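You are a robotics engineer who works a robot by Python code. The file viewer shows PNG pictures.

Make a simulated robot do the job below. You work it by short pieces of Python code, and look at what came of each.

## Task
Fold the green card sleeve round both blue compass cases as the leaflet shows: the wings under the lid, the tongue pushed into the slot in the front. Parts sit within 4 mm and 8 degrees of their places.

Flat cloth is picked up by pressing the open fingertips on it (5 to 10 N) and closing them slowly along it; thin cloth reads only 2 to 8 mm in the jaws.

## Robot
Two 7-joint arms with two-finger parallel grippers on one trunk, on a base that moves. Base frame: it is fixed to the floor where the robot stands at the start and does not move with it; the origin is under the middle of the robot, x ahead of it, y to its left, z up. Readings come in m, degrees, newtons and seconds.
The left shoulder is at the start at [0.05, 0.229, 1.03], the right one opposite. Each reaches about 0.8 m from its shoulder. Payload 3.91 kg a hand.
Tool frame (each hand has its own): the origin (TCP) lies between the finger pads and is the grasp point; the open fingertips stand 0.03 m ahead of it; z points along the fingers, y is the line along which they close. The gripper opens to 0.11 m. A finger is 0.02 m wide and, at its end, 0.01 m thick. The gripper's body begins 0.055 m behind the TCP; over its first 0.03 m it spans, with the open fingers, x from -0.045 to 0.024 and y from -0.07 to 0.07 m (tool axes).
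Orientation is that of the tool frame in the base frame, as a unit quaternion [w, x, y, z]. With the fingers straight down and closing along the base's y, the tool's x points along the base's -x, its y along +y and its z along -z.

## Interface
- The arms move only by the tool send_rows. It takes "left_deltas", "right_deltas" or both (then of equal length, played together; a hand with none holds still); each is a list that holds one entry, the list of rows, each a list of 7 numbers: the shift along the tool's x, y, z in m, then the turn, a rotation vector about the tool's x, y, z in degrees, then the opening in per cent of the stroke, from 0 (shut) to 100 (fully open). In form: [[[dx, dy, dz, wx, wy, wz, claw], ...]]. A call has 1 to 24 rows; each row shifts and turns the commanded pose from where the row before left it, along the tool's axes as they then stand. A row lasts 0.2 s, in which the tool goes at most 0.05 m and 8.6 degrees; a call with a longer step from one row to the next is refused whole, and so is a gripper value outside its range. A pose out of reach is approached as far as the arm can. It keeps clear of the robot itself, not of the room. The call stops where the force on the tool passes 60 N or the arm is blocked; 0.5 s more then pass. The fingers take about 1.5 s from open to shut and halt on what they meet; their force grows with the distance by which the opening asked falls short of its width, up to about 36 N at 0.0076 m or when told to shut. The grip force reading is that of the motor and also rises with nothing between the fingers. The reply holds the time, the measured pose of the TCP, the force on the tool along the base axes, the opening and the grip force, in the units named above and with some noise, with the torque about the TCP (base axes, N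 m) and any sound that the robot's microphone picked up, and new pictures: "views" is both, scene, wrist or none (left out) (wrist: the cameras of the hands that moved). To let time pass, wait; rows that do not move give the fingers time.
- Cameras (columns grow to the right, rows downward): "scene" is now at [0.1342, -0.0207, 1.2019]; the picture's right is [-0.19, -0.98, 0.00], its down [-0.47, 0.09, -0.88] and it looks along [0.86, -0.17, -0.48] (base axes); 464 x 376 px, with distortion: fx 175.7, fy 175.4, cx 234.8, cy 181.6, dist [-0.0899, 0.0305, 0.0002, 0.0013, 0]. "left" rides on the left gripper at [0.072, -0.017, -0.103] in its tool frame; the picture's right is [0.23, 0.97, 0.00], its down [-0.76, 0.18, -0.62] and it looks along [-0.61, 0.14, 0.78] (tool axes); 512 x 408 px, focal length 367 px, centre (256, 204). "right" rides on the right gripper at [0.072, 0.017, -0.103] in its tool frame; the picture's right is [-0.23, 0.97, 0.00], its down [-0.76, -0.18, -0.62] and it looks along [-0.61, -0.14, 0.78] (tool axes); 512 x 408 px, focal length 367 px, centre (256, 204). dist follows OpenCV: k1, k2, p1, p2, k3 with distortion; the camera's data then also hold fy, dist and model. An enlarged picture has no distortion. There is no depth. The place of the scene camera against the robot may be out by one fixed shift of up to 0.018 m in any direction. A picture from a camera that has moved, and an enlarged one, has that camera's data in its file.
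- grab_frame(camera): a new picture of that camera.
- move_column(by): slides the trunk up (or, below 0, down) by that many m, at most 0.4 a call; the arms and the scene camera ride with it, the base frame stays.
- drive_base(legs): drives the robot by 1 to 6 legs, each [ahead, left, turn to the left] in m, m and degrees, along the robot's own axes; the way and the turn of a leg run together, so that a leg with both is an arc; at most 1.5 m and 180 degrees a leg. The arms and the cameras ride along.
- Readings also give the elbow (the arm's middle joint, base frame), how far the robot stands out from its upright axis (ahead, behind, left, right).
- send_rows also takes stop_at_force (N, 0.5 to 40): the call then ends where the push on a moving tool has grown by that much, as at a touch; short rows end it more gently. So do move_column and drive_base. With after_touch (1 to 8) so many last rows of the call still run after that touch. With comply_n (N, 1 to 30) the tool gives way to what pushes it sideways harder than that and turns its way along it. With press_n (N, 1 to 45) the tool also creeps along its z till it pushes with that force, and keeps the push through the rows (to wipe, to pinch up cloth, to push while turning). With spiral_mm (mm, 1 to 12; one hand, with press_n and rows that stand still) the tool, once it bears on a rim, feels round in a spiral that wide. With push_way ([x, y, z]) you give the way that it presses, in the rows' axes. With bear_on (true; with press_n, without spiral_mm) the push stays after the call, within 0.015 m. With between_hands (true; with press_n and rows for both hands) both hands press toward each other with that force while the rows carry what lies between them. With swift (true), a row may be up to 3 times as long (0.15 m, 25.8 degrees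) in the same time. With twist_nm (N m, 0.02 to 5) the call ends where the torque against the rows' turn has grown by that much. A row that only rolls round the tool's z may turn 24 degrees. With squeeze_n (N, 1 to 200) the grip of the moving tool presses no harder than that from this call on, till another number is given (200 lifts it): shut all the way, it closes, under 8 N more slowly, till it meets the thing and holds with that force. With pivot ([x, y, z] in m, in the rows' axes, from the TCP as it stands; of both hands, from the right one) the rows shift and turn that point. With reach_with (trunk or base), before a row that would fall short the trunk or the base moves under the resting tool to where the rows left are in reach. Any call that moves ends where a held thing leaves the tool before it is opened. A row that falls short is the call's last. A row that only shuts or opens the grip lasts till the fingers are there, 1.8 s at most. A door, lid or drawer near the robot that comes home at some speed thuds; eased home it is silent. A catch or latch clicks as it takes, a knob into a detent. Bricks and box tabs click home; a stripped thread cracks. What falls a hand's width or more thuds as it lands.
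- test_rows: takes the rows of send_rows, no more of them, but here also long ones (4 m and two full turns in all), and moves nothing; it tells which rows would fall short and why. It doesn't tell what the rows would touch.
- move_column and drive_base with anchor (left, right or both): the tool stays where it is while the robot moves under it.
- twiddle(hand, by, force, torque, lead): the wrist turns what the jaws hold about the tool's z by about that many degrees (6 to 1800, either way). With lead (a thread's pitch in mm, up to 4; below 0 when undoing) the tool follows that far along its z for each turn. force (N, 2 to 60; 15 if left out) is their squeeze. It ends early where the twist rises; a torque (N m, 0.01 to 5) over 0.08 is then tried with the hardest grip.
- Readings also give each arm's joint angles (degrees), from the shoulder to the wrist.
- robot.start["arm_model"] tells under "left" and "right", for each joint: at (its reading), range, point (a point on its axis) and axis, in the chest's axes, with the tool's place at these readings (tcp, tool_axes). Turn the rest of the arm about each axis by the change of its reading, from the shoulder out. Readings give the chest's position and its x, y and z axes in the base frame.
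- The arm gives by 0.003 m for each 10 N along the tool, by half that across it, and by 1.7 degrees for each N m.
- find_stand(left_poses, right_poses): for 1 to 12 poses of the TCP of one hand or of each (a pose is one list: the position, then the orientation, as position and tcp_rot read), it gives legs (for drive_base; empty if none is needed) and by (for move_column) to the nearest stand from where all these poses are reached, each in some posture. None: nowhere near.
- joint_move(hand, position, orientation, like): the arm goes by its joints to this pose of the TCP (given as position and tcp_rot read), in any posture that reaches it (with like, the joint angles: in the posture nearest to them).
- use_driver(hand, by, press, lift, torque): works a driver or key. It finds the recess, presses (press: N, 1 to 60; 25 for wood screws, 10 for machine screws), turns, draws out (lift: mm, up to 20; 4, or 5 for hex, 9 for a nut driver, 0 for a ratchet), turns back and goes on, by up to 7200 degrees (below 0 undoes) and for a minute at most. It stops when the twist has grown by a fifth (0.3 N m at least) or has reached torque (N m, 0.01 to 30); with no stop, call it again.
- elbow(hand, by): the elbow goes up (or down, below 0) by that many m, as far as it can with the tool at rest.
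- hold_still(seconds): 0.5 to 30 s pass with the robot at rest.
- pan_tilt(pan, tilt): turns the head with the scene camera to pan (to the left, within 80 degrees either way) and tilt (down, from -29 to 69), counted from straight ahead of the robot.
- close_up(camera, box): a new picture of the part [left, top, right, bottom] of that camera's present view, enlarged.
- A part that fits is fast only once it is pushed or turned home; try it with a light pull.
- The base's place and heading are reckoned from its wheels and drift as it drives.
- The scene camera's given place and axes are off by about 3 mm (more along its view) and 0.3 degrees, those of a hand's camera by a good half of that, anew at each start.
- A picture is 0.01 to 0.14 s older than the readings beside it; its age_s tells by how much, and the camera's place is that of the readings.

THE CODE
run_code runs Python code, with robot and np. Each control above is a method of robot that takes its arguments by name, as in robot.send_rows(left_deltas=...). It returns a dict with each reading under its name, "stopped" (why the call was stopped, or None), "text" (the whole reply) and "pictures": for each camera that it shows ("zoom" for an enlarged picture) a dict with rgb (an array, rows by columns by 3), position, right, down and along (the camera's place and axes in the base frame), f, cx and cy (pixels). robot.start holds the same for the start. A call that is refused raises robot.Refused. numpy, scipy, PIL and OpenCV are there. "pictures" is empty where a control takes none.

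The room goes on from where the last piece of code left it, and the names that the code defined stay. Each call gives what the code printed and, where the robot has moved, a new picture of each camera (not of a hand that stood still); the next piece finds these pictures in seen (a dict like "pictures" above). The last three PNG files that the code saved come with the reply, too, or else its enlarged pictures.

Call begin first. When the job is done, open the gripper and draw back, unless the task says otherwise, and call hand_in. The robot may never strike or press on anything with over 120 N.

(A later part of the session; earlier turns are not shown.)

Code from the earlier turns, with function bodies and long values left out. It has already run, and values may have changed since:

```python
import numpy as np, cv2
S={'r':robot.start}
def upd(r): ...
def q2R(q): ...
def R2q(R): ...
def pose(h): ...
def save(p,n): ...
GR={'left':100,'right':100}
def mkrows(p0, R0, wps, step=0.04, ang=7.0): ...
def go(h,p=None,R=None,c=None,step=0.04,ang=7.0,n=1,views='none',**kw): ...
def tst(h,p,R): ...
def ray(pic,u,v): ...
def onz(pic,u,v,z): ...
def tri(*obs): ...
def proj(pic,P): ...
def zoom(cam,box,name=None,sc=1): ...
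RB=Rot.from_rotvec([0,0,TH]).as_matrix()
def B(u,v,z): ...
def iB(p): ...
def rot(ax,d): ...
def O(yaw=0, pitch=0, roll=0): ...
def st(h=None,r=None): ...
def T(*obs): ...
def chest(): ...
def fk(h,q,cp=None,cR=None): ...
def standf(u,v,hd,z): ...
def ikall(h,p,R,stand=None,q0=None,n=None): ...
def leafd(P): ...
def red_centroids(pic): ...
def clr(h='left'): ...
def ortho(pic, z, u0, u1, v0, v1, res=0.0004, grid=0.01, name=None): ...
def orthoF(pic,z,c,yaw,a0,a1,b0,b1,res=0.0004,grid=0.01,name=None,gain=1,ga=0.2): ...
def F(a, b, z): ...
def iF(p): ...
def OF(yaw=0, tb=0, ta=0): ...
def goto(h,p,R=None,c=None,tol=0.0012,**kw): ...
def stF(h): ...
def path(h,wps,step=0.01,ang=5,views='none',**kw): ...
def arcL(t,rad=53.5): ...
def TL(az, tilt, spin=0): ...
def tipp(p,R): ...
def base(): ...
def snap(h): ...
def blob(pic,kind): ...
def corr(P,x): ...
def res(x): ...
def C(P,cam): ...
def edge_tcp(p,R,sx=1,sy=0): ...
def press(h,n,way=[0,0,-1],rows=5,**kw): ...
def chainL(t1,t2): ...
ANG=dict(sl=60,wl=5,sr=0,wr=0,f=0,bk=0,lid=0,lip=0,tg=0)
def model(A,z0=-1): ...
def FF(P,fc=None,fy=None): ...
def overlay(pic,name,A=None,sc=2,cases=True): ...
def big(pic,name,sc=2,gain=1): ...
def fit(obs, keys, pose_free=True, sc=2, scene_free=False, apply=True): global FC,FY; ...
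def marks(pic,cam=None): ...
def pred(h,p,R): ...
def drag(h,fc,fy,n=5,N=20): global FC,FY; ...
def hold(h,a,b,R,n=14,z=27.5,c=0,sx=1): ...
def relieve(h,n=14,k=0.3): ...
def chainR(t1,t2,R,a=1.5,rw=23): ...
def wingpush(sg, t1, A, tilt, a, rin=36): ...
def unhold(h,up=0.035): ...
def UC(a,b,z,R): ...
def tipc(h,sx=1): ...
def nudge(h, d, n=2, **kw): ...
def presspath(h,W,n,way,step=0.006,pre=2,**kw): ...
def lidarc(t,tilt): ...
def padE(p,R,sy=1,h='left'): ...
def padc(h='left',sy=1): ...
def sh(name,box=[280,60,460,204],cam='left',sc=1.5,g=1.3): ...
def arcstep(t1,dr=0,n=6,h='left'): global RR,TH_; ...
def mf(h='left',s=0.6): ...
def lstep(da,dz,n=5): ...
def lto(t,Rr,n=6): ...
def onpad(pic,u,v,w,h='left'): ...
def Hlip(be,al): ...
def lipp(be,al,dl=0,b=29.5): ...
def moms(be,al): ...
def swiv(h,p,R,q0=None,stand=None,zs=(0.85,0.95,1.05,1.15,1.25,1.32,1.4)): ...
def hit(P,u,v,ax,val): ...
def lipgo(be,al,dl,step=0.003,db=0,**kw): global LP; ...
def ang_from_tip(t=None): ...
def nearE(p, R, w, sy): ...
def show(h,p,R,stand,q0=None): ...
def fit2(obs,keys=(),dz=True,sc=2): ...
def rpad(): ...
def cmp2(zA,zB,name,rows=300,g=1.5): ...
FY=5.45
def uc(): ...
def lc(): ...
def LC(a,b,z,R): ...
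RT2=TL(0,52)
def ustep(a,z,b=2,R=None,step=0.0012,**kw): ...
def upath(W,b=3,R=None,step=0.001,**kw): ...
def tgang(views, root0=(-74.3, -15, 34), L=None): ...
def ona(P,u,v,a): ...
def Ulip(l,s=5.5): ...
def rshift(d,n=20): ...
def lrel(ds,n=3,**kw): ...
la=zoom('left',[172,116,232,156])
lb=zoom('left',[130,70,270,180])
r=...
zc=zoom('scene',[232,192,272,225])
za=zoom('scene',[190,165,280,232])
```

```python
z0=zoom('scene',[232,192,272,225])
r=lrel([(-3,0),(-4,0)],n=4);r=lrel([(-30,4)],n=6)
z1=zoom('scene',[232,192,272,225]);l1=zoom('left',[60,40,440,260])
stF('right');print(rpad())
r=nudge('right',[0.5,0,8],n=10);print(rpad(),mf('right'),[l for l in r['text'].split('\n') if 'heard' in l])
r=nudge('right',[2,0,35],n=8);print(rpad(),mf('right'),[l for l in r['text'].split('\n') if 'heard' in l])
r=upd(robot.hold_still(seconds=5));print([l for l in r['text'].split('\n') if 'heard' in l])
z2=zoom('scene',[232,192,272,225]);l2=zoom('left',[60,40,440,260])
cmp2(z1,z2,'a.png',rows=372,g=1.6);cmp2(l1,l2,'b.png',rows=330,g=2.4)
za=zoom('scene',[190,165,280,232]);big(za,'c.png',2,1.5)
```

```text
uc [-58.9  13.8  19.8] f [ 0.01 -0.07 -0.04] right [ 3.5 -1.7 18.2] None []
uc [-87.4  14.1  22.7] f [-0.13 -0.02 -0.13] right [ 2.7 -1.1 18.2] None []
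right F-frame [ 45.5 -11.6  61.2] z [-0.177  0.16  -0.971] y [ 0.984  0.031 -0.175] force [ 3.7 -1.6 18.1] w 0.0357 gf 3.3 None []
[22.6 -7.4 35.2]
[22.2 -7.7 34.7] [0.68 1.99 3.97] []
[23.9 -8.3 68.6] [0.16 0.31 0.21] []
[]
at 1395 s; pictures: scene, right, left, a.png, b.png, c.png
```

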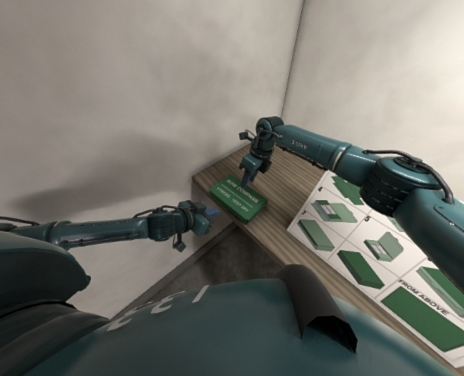

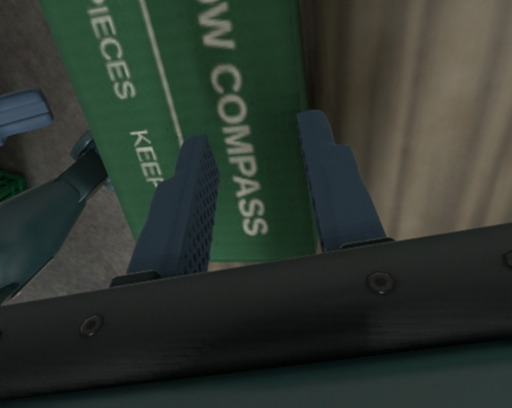

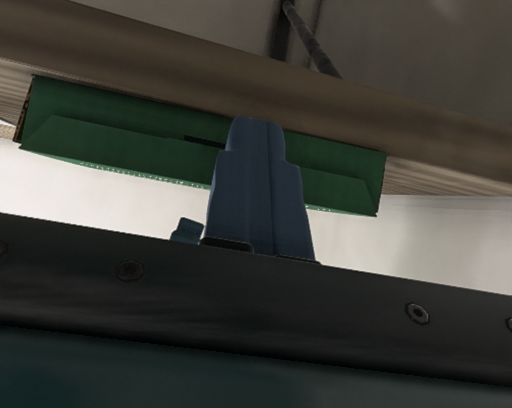

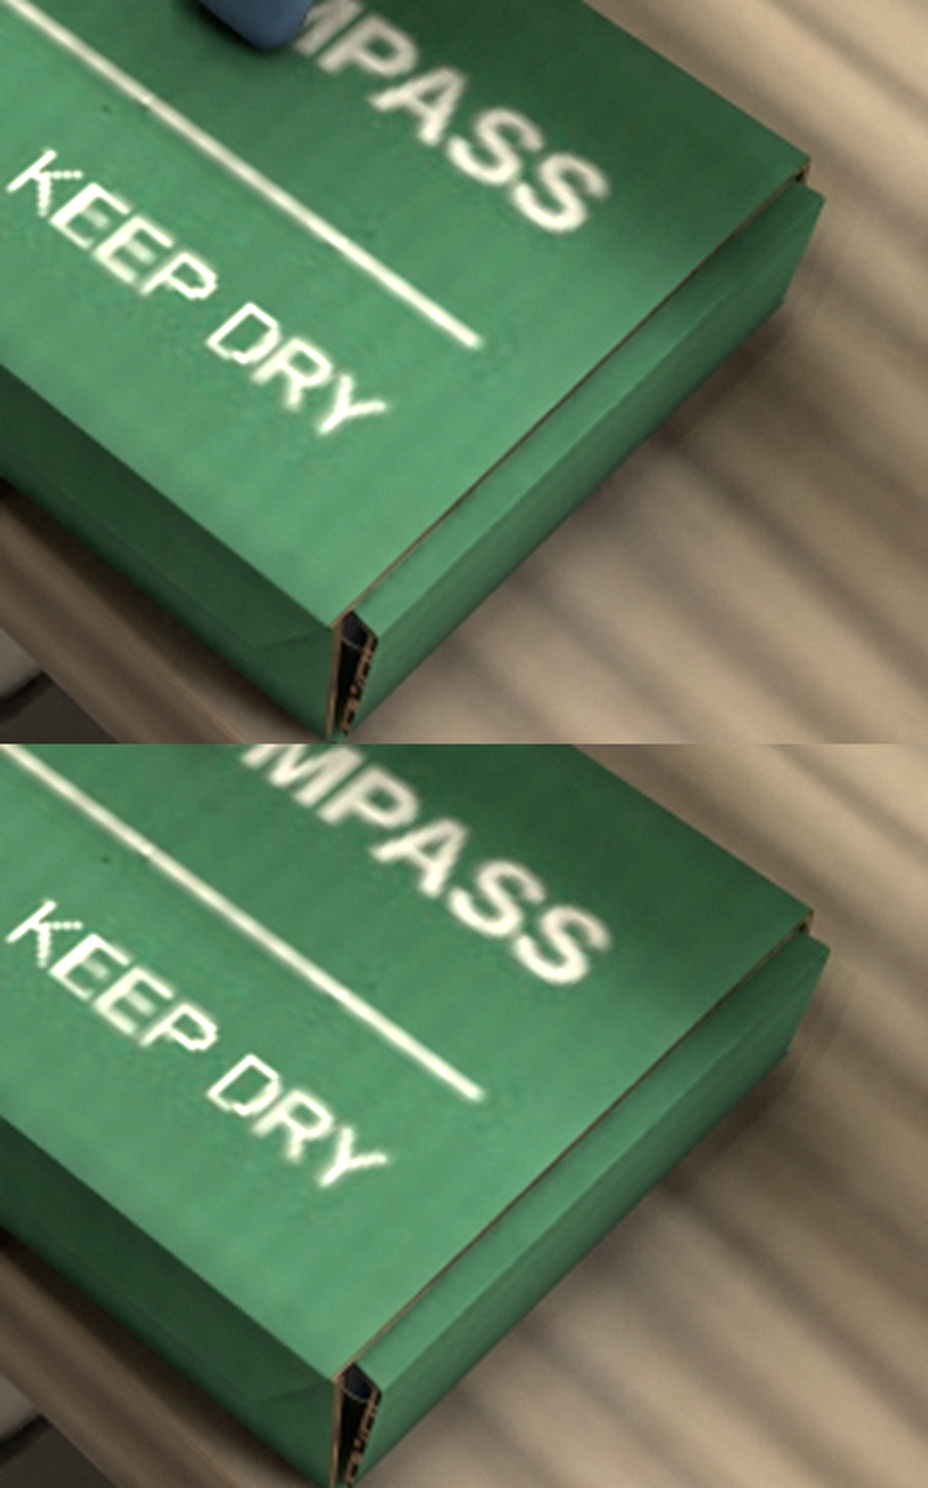

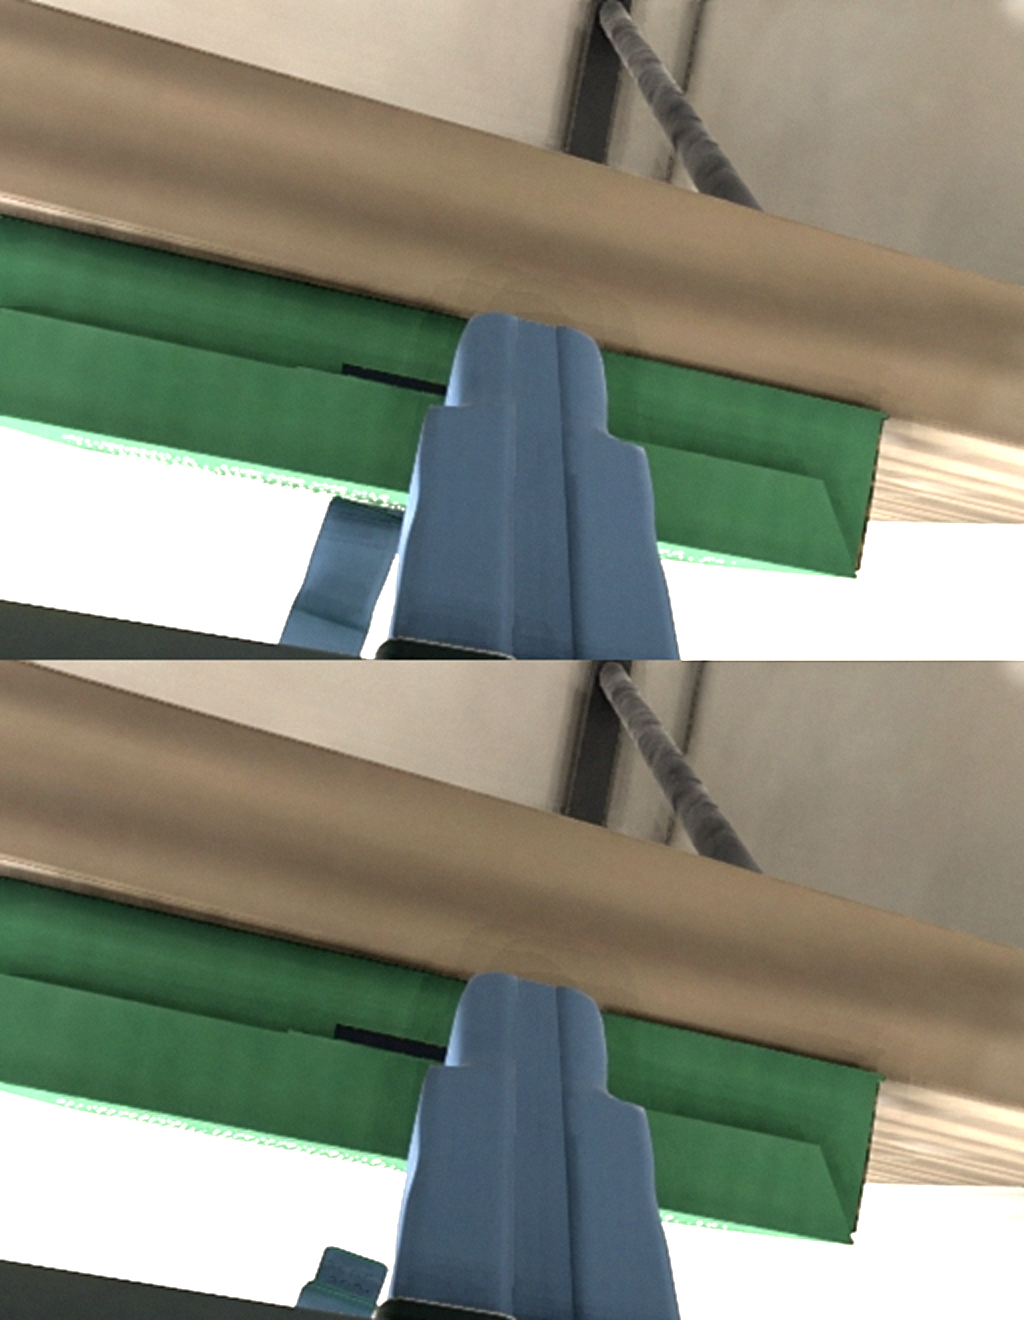

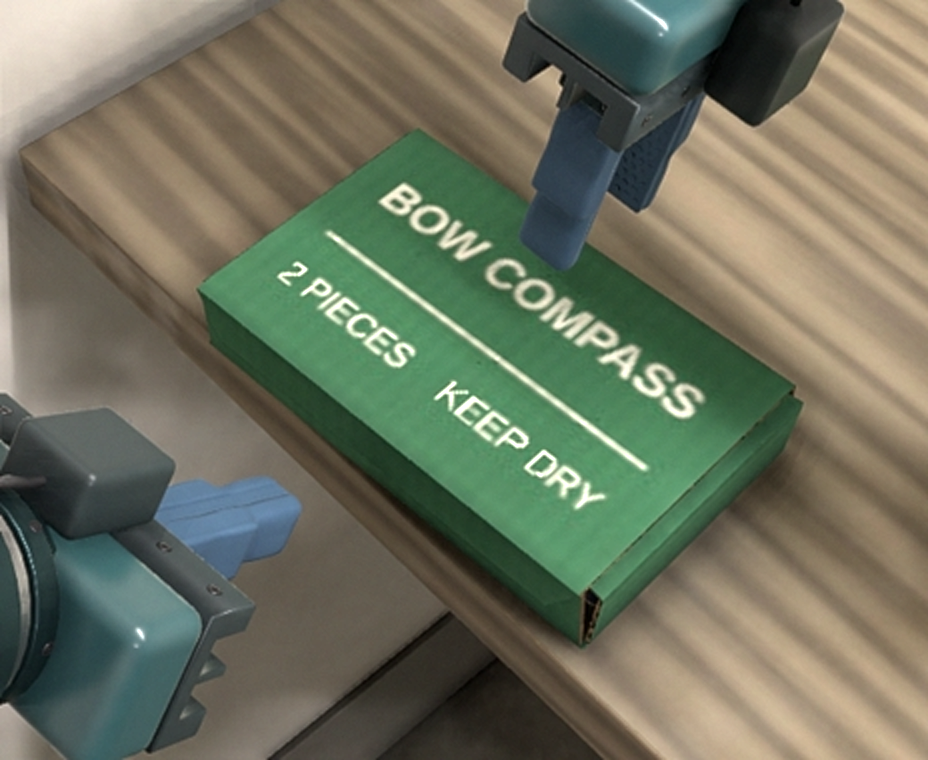

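```python
go('left',UC(-125,-75,30,RT2),RT2,step=0.012);clr('left')
pA=snap('left');big(pA,'a.png',2,2.2)
go('left',UC(-125,60,30,RT2),RT2,step=0.015);clr('left')
pB=snap('left');big(pB,'b.png',2,2.2)
```

```text
left p [0.4183 0.3993 0.8424] z [ 0.785  0.072 -0.616] y [-0.089  0.996  0.002] F [ 0.3  1.  -0.6] w 0.0 gf 28.7 el [0.03 0.56 0.99] j [ 14  53 -68 134 -12 -53  60] stop None t 1397.7
leaf clearance 0.34 max v 0.563
left p [0.4052 0.5344 0.8416] z [ 0.784  0.082 -0.615] y [-0.101  0.995  0.003] F [0.1 0.3 0.5] w 0.0 gf 27.7 el [-0.01  0.6   1.08] j [ 21  72 -64 124   1 -28  62] stop None t 1400.9
leaf clearance 0.41 max v 0.6
at 1401 s; pictures: scene, left, a.png, b.png
```

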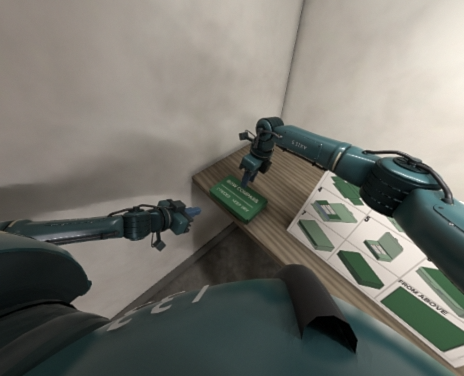

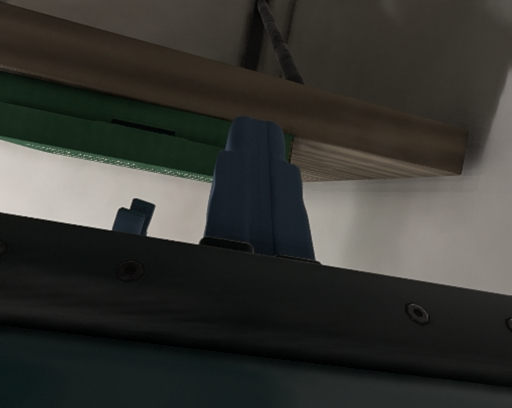

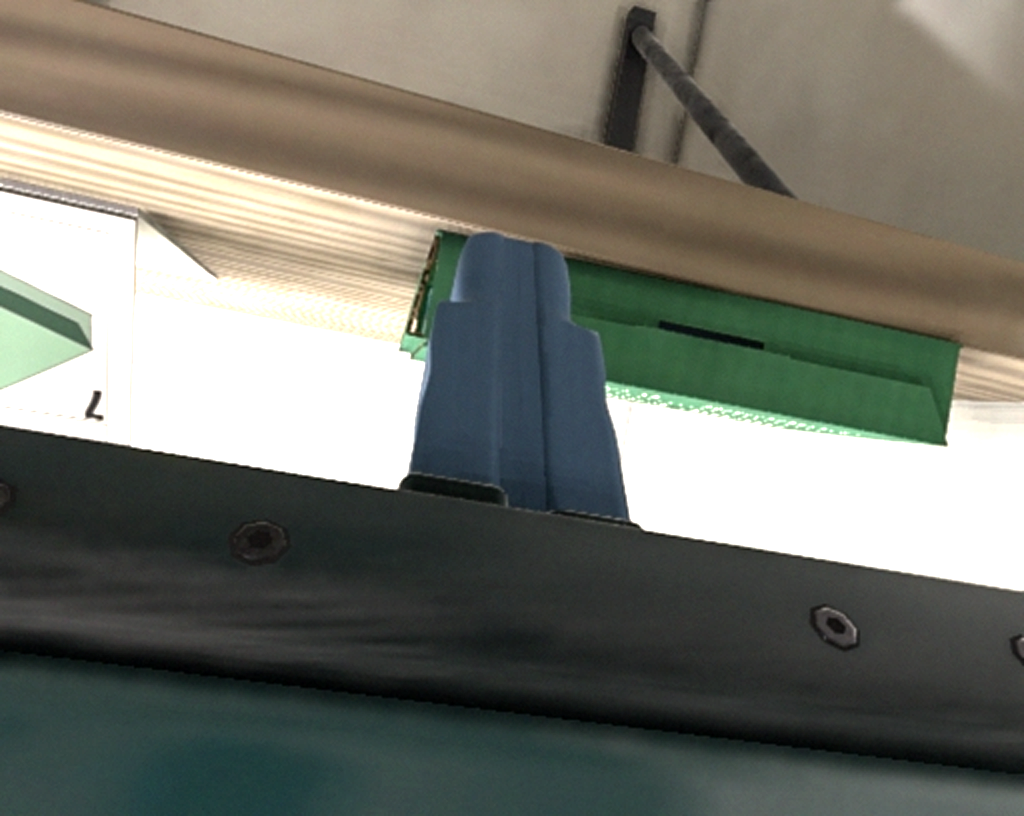

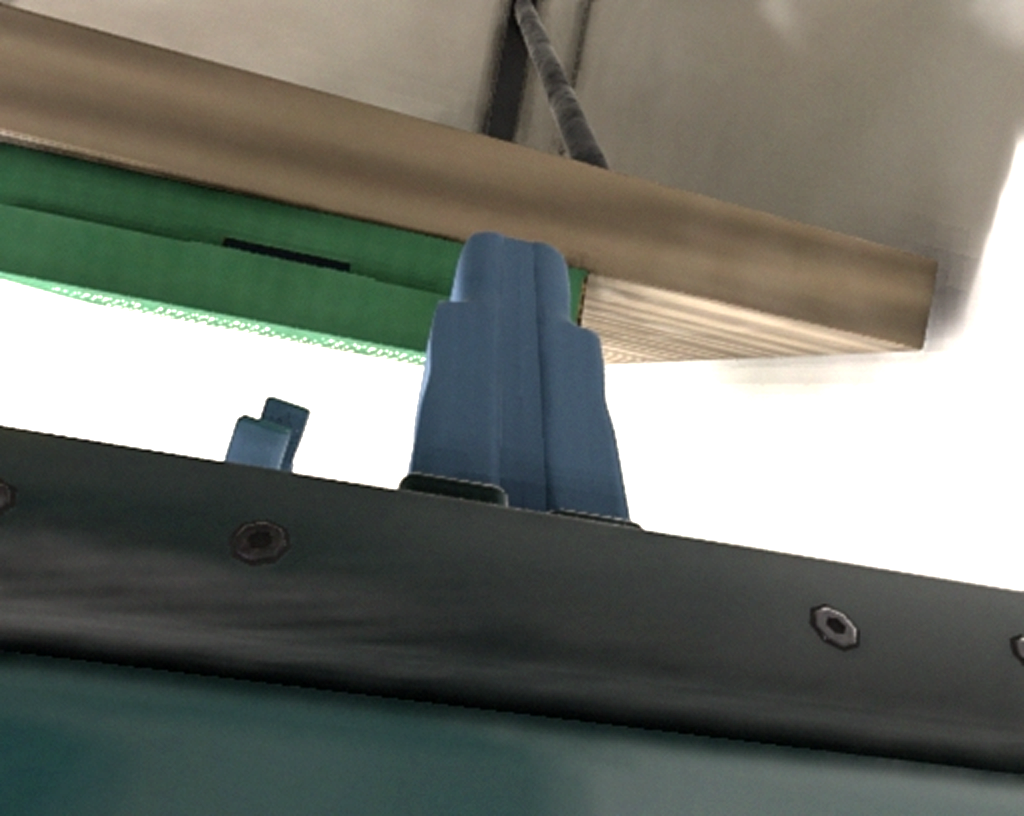

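```python
go('left',UC(-120,12,62,RT2),RT2,step=0.015);clr('left')
pC=snap('left');big(pC,'a.png',2,2.2)
eR=zoom('left',[40,5,130,100]);big(eR,'b.png',2,2.6)
eL=zoom('left',[330,70,420,165]);big(eL,'c.png',2,2.6)
```

```text
left p [0.4168 0.4867 0.8729] z [ 0.784  0.075 -0.616] y [-0.094  0.996  0.002] F [0.  0.5 0.1] w 0.0 gf 27.7 el [0.   0.6  1.07] j [ 23  68 -64 133   4 -40  59] stop None t 1402.8
leaf clearance 0.388 max v 0.6
at 1403 s; pictures: scene, left, a.png, b.png, c.png
```

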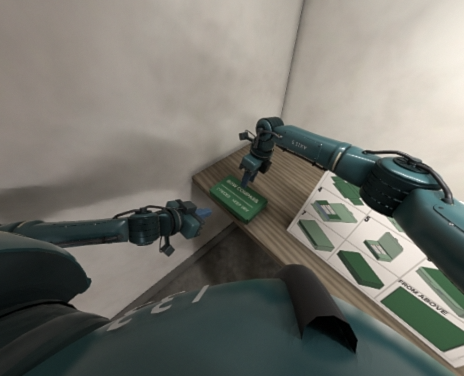

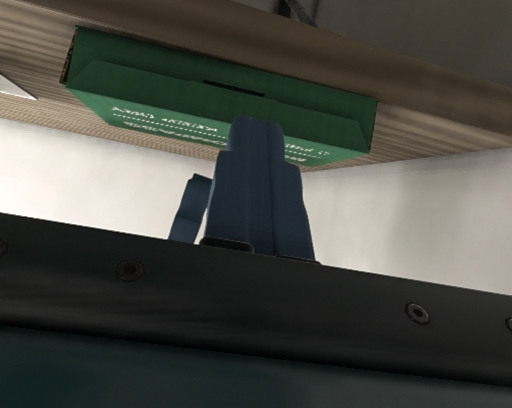

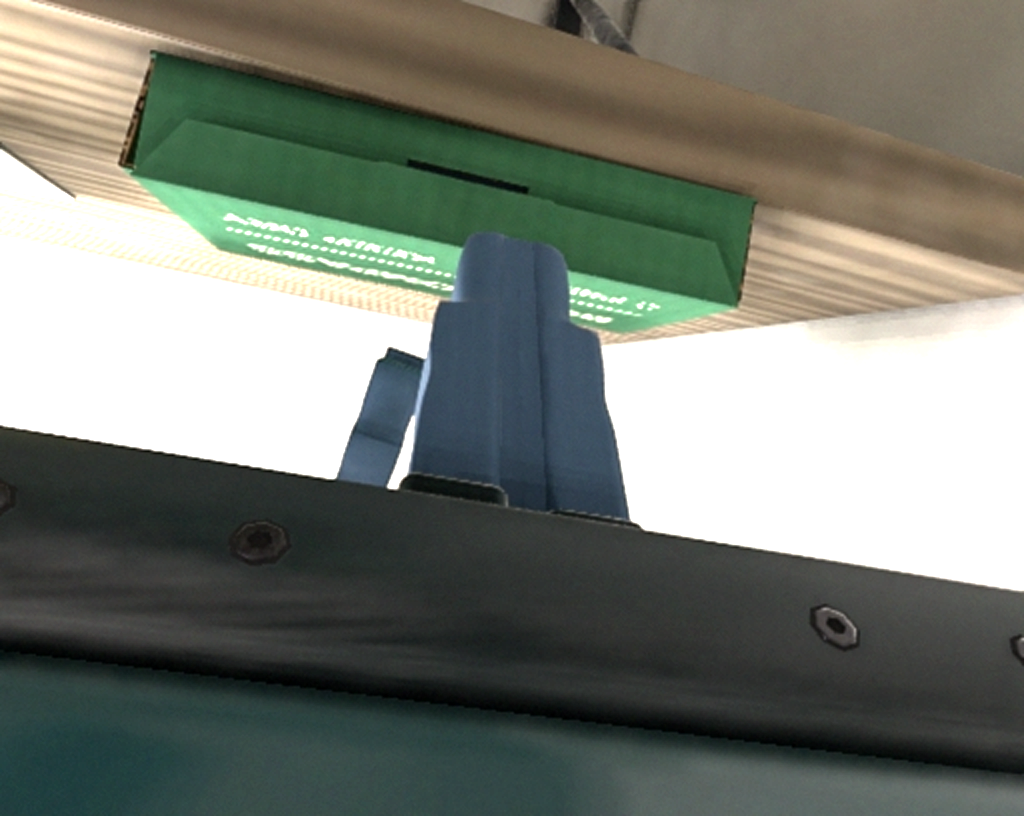

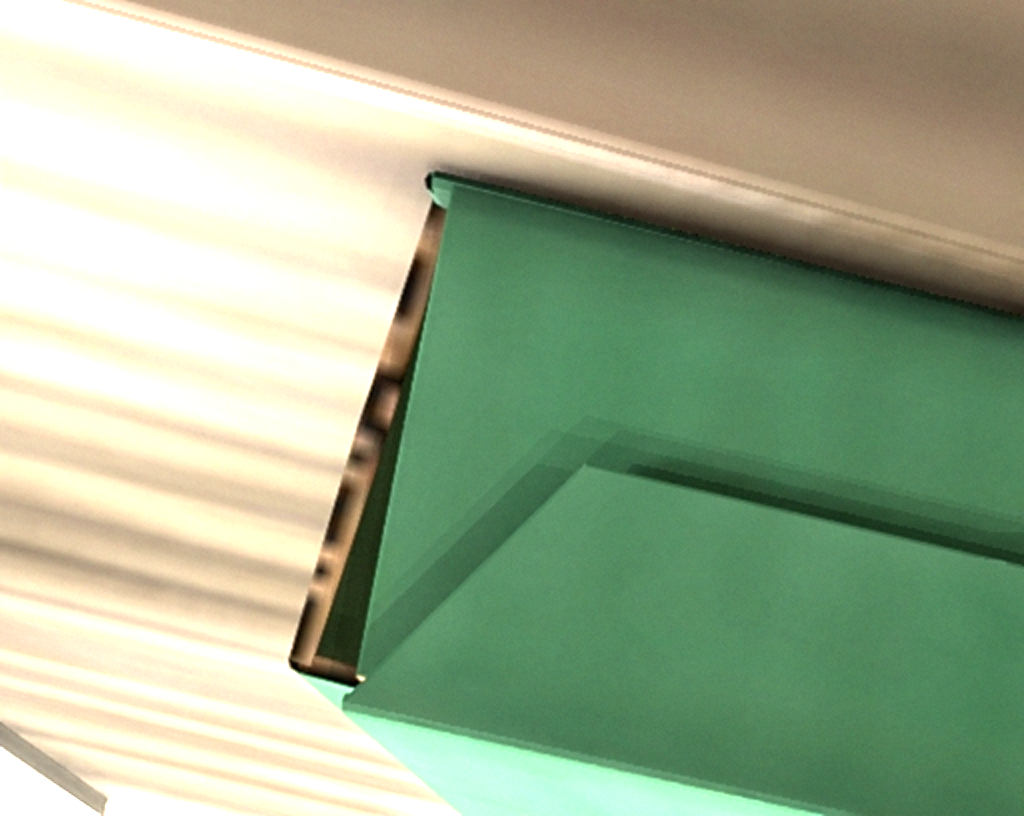

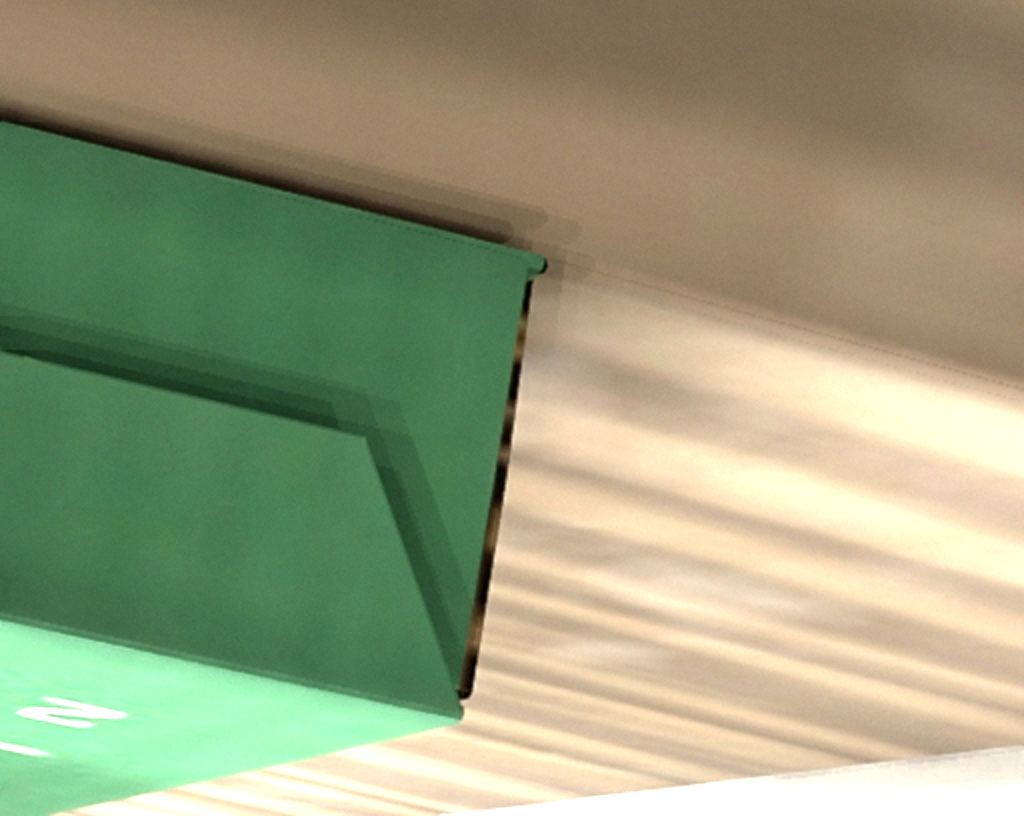

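```python
ANG.update(bk=90,lid=90,lip=90,tg=99,f=90,sl=89,wl=91,sr=83,wr=97)
obs=[(pC,'left','floor',0,153,54),(pC,'left','floor',1,756,202),(pC,'left','lip',0,132,172),(pC,'left','lip',3,737,305),(pC,'left','lid',0,219,247)]
x=fit2(obs,[],dz=True)
pr=snap('right');big(pr,'a.png',2,1.3)
RS=OF(0,15,0);WS=0.040
tp=nearE(F(0,-61,70),RS,WS,1);pred('right',tp,RS);pred('right',nearE(F(0,-61,35),RS,WS,1),RS)
print(robot.test_rows(right_deltas=[mkrows(*pose('right'),[(nearE(F(10,-40,95),OF(-45,12,-5),WS,1),OF(-45,12,-5),32),(tp,RS,32)],0.05,12)])['text'])
```

```text
[5.6661e+02 4.8863e+02 3.2400e+00 4.3000e-01] {} res [ 0.  -1.  -0.2  0.1  0.1 -0.2 -0.2  0.4  0.3  0.7]
pred [(-115, [0.66, 0.09, 1.2], 0.14, 91), (-100, [0.67, 0.07, 1.14], 0.11, 91), (-85, [0.66, 0.06, 1.09], 0.09, 91), (-70, [0.63, 0.06, 1.03], 0.09, 91)]
pred [(-115, [0.66, 0.09, 1.17], 0.12, 88), (-100, [0.66, 0.07, 1.12], 0.1, 89), (-85, [0.65, 0.06, 1.06], 0.09, 89), (-70, [0.62, 0.06, 1.01], 0.09, 89)]
every row is in reach
at 1404 s; pictures: scene, a.png
```

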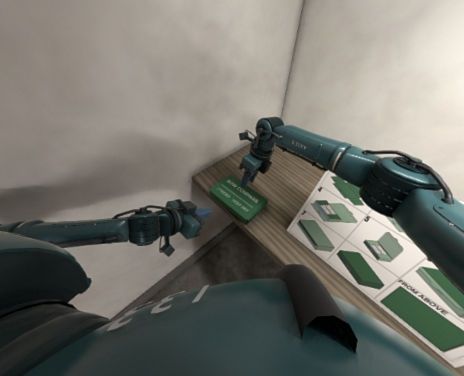

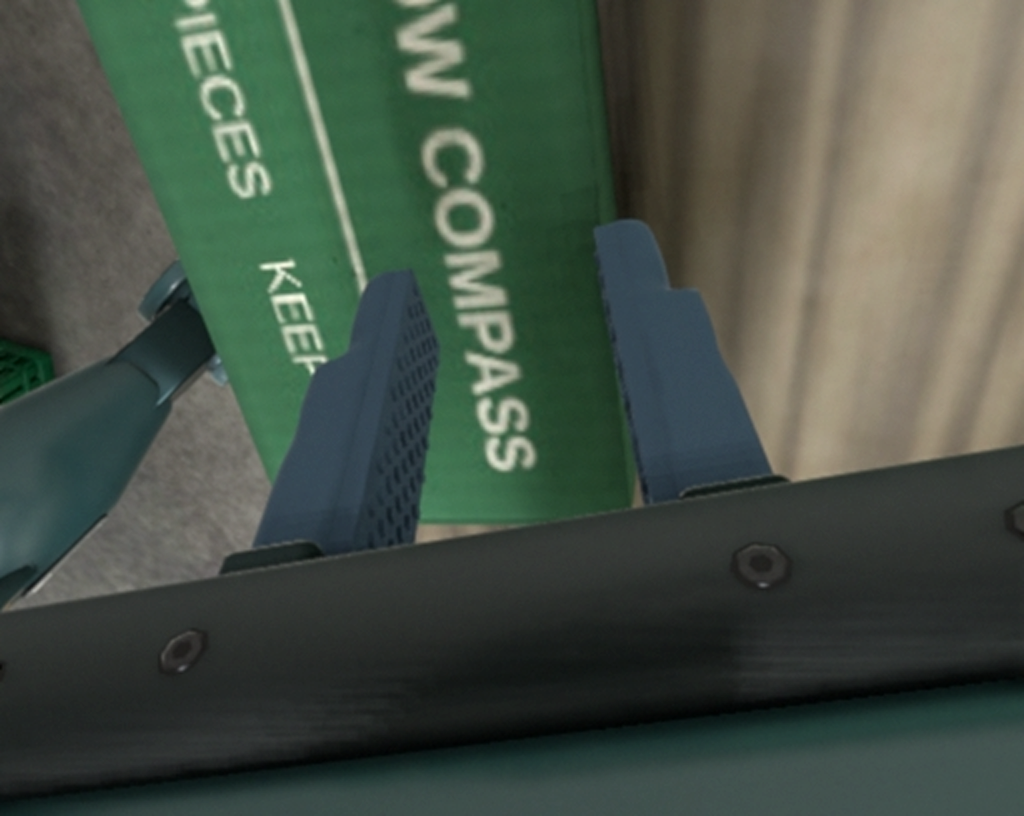

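```python
FC=np.array([0.5666,0.4886]);FY=3.24
RS=OF(0,13,0)
r=upd(robot.elbow(hand='right',by=0.04));st('right')
go('right',nearE(F(10,-40,95),OF(-45,12,-5),WS,1),OF(-45,12,-5),step=0.02);clr('right')
go('right',nearE(F(0,-62,62),RS,WS,1),RS,step=0.02);clr('right')
go('right',c=37)
def pads():
    p,R=pose('right');w=S['r']['right_grip_width']/2;return iF(p+R[:,2]*0.03+R[:,1]*w).round(1),iF(p+R[:,2]*0.03-R[:,1]*w).round(1)
print(pads())
pr=snap('right');overlay(C(pr,'right'),'a.png',cases=False);big(pr,'b.png',2,1.4)
```

```text
right p [0.6138 0.4818 0.8965] z [-0.183  0.142 -0.973] y [ 0.978  0.124 -0.166] F [-0.6 -1.   0.1] w 0.0352 gf 0.1 el [0.61 0.17 1.16] j [  85   -4 -107   48  -70   68  -14] stop None t 1404.7
right p [0.5684 0.428  0.9242] z [-0.102  0.194 -0.976] y [0.662 0.745 0.079] F [-0.5 -0.2 -0.1] w 0.0352 gf 0.0 el [0.65 0.11 1.2 ] j [  92    9 -108   82  -82   60  -33] stop None t 1406.6
leaf clearance 0.149 max v 0.402
right p [0.5721 0.4009 0.8861] z [-0.013  0.23  -0.973] y [-0.055  0.971  0.231] F [ 0.2 -0.5  1.1] w 0.0352 gf 0.1 el [0.66 0.09 1.19] j [  91   13 -113   90  -94   55  -69] stop None t 1408.4
leaf clearance 0.134 max v 0.369
right p [0.5719 0.401  0.886 ] z [-0.013  0.23  -0.973] y [-0.055  0.971  0.231] F [-0.1 -0.6  0.2] w 0.0411 gf 0.1 el [0.66 0.09 1.19] j [  91   13 -113   90  -94   55  -68] stop None t 1409.0
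(array([  0.3, -60.8,  60.3]), array([   0.3, -100.8,   50.9]))
at 1410 s; pictures: scene, right, a.png, b.png
```

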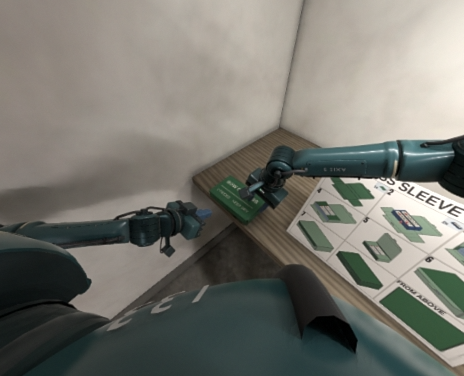

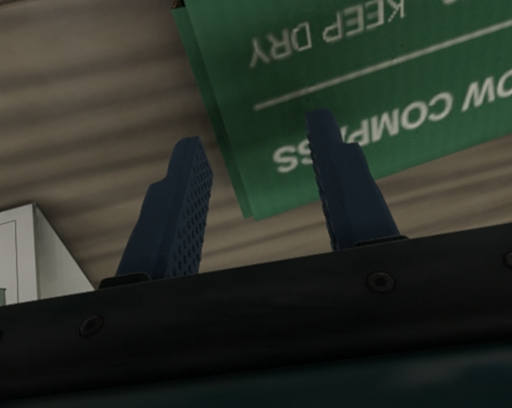

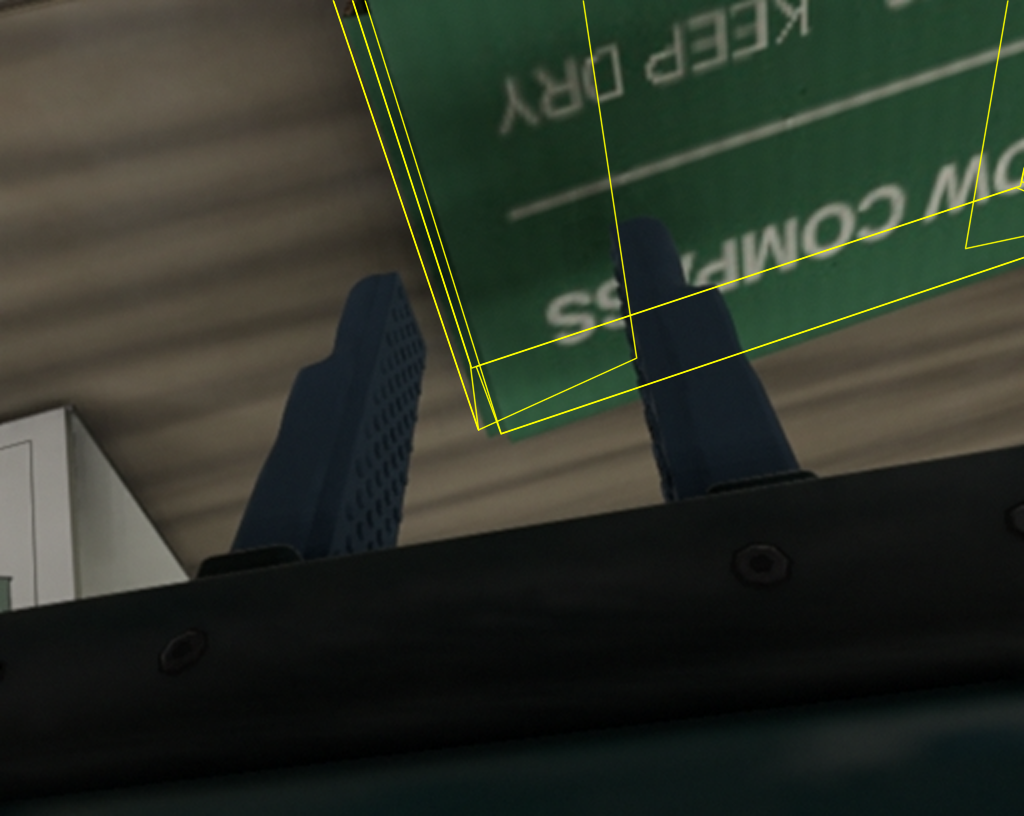

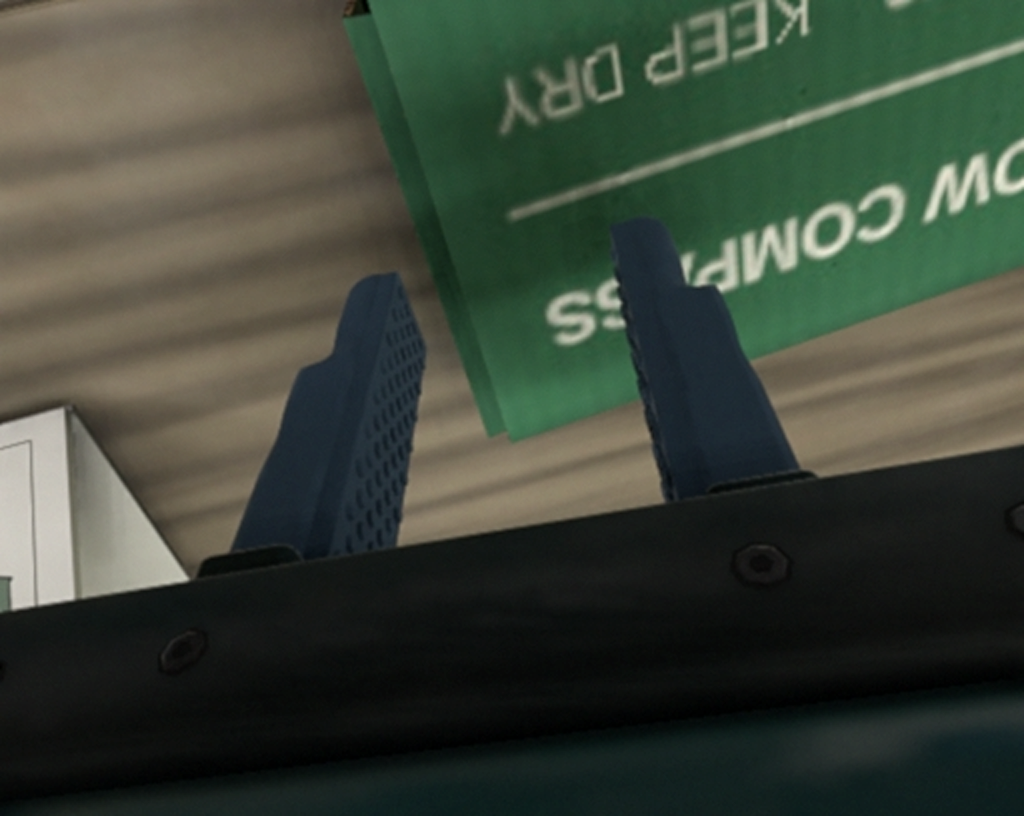

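```python
go('right',nearE(F(0,-58.5,41),RS,0.041,1),RS,step=0.003,stop_at_force=3);print(pads())
go('right',nearE(F(0,-58.5,31),RS,0.041,1),RS,step=0.0008,stop_at_force=3);print(pads());clr('right')
press('right',5,rows=5);print(pads())
eR0=zoom('left',[40,5,130,100]);r0=zoom('right',[150,60,330,204])
def pinch(dw,n=5):
    R=pose('right')[1];GR['right']-=dw/1.1
    rows=[[0,dw/4000,0,0,0,0,GR['right']+dw/2.2],[0,dw/4000,0,0,0,0,GR['right']]]+[[0,0,0,0,0,0,GR['right']]]*4
    rows[0][6]=GR['right']
    r=upd(robot.send_rows(right_deltas=[rows],press_n=n,push_way=[float(x) for x in R.T@np.array([0,0,-1.])],bear_on=True));stF('right');print(pads())
pinch(4.5)
eR1=zoom('left',[40,5,130,100]);r1=zoom('right',[150,60,330,204])
cmp2(eR0,eR1,'a.png',rows=408,g=2.6);cmp2(r0,r1,'b.png',rows=408,g=1.8)
```

```text
right p [0.5727 0.4041 0.867 ] z [-0.015  0.218 -0.976] y [-0.056  0.974  0.218] F [ 0.5 -0.2 -0.1] w 0.0411 gf 0.1 el [0.66 0.1  1.17] j [  89   12 -114   88  -95   54  -69] stop None t 1411.3
(array([  1.3, -58.1,  41. ]), array([  1.3, -98.2,  32. ]))
right p [0.5712 0.4045 0.8614] z [-0.01   0.227 -0.974] y [-0.056  0.972  0.227] F [0.2 0.8 0.4] w 0.0411 gf 0.4 el [0.66 0.1  1.17] j [  88   11 -114   88  -96   53  -68] stop stopped in row 13 (right hand): the force on the tool changed by as much as was asked; the commanded pose now lies on the row's line, as far along as the tool got t 1414.5
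(array([ -0.1, -57.4,  35.6]), array([ -0. , -97.4,  26.3]))
leaf clearance 0.125 max v 0.372
right F-frame [ -0.1 -84.2  59.8] z [ 0.002  0.231 -0.973] y [-0.001  0.973  0.231] force [-0.6 -1.8  5.1] w 0.0409 gf 0.2 None []
(array([ -0.1, -57.4,  35.3]), array([ -0.1, -97.2,  25.9]))
right F-frame [ -0.  -83.5  59.6] z [-0.     0.234 -0.972] y [-0.     0.972  0.234] force [-1.  -1.3  3.9] w 0.0358 gf 0.3 None []
(array([ -0.1, -59. ,  34.6]), array([ -0. , -93.8,  26.2]))
at 1417 s; pictures: scene, right, a.png, b.png
```

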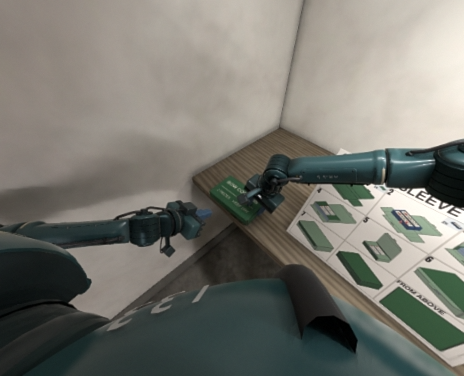

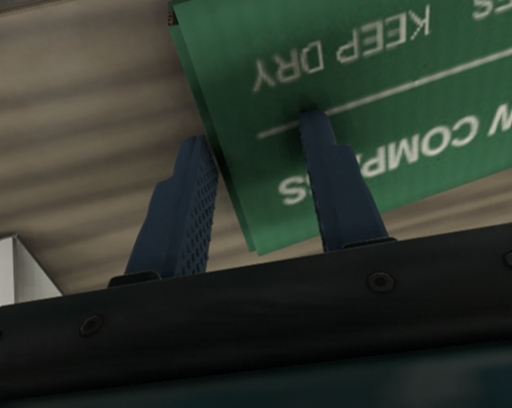

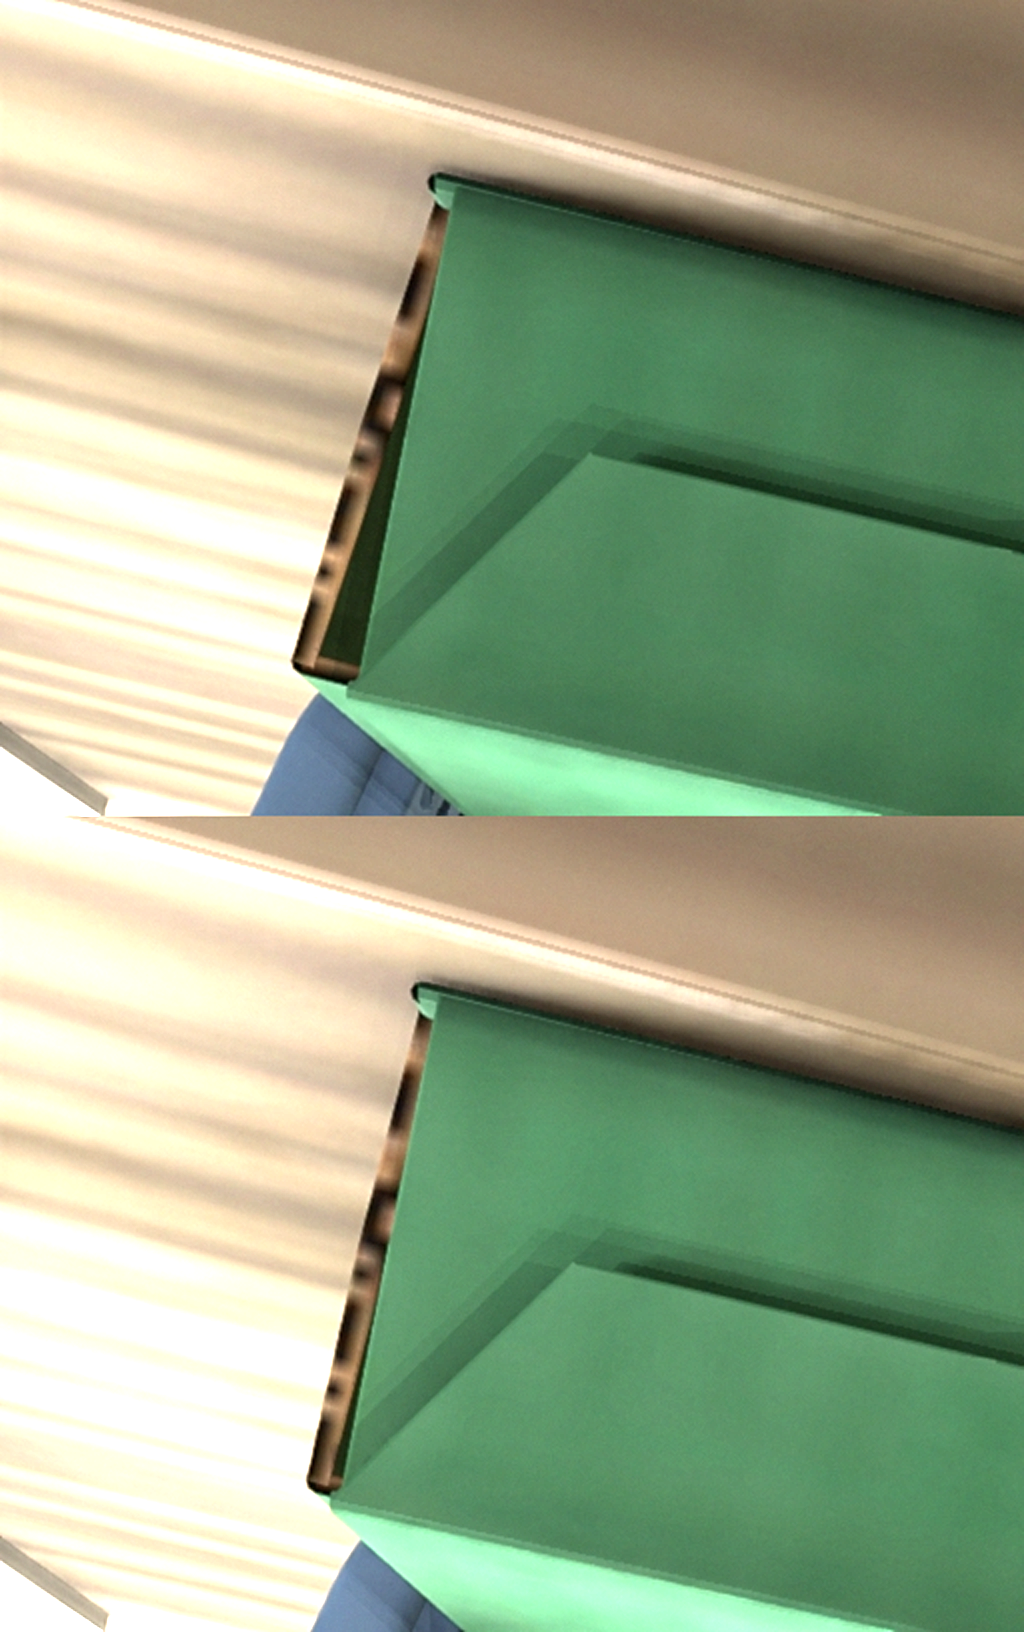

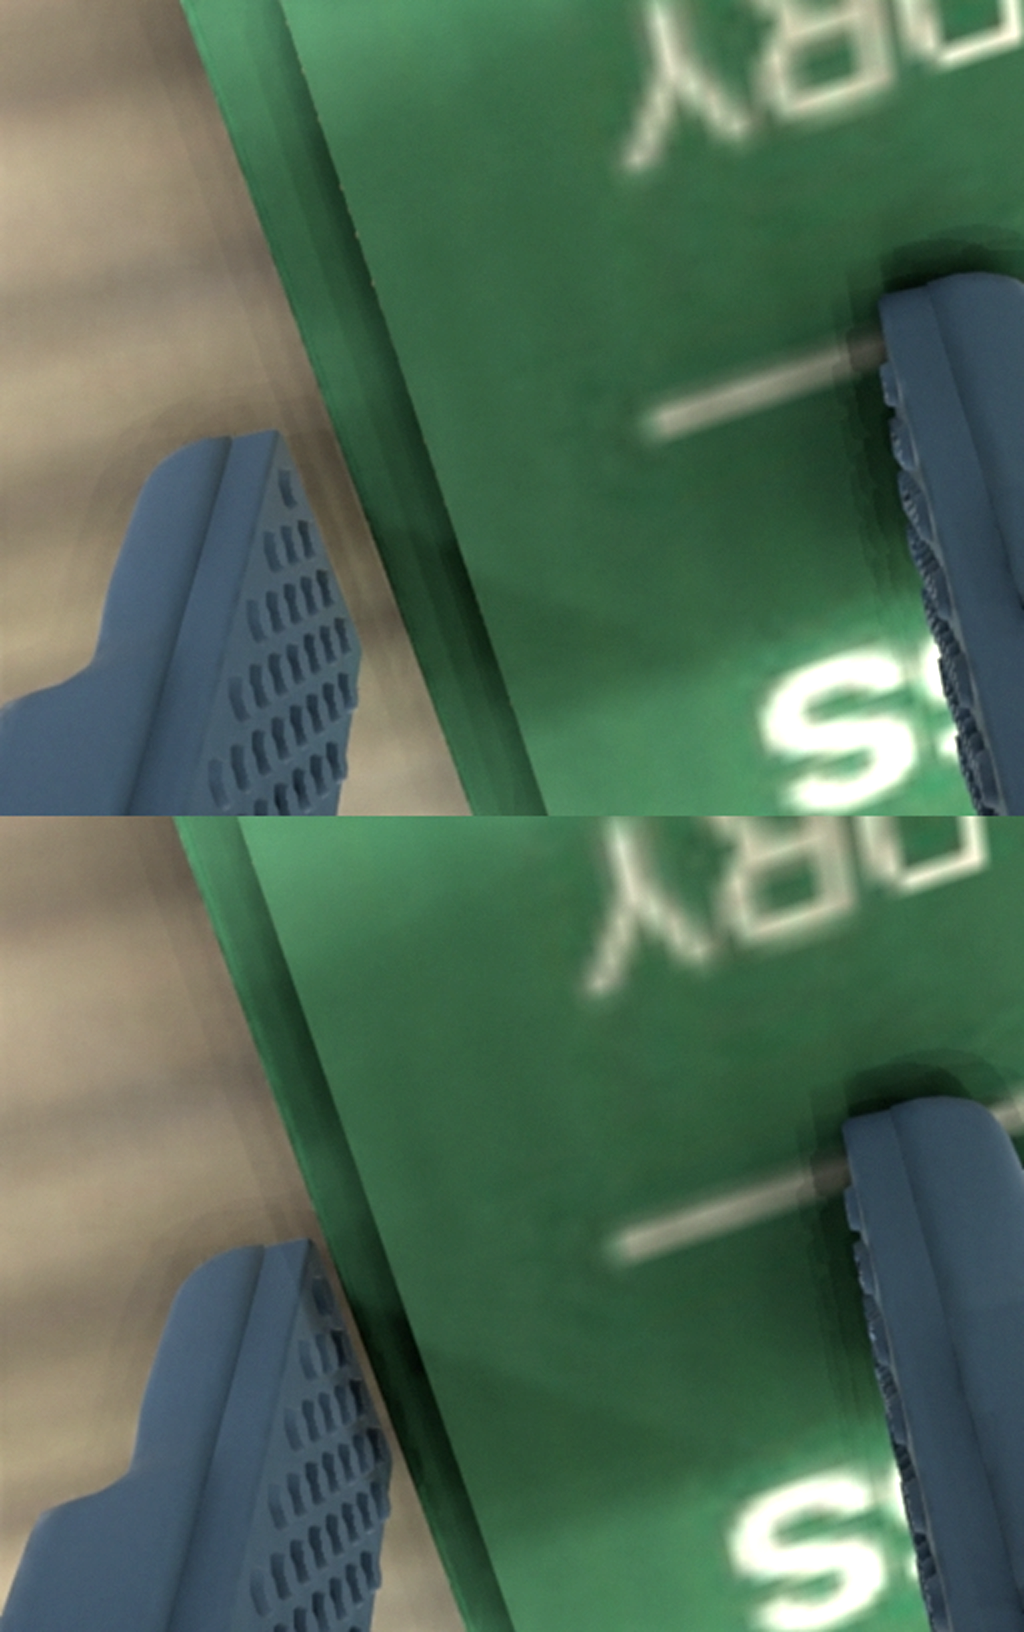

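```python
pinch(3.3)
eR2=zoom('left',[40,5,130,100]);r2=zoom('right',[150,60,330,204])
big(eR2,'a.png',2,2.6);big(r2,'b.png',2,1.8)
```

```text
right F-frame [ -0.2 -82.4  59.1] z [-0.     0.234 -0.972] y [-0.     0.972  0.234] force [-1.  -2.9  5. ] w 0.0331 gf 0.1 None []
(array([ -0.3, -59.3,  33.8]), array([ -0.2, -91.4,  26.1]))
at 1419 s; pictures: scene, right, a.png, b.png
```

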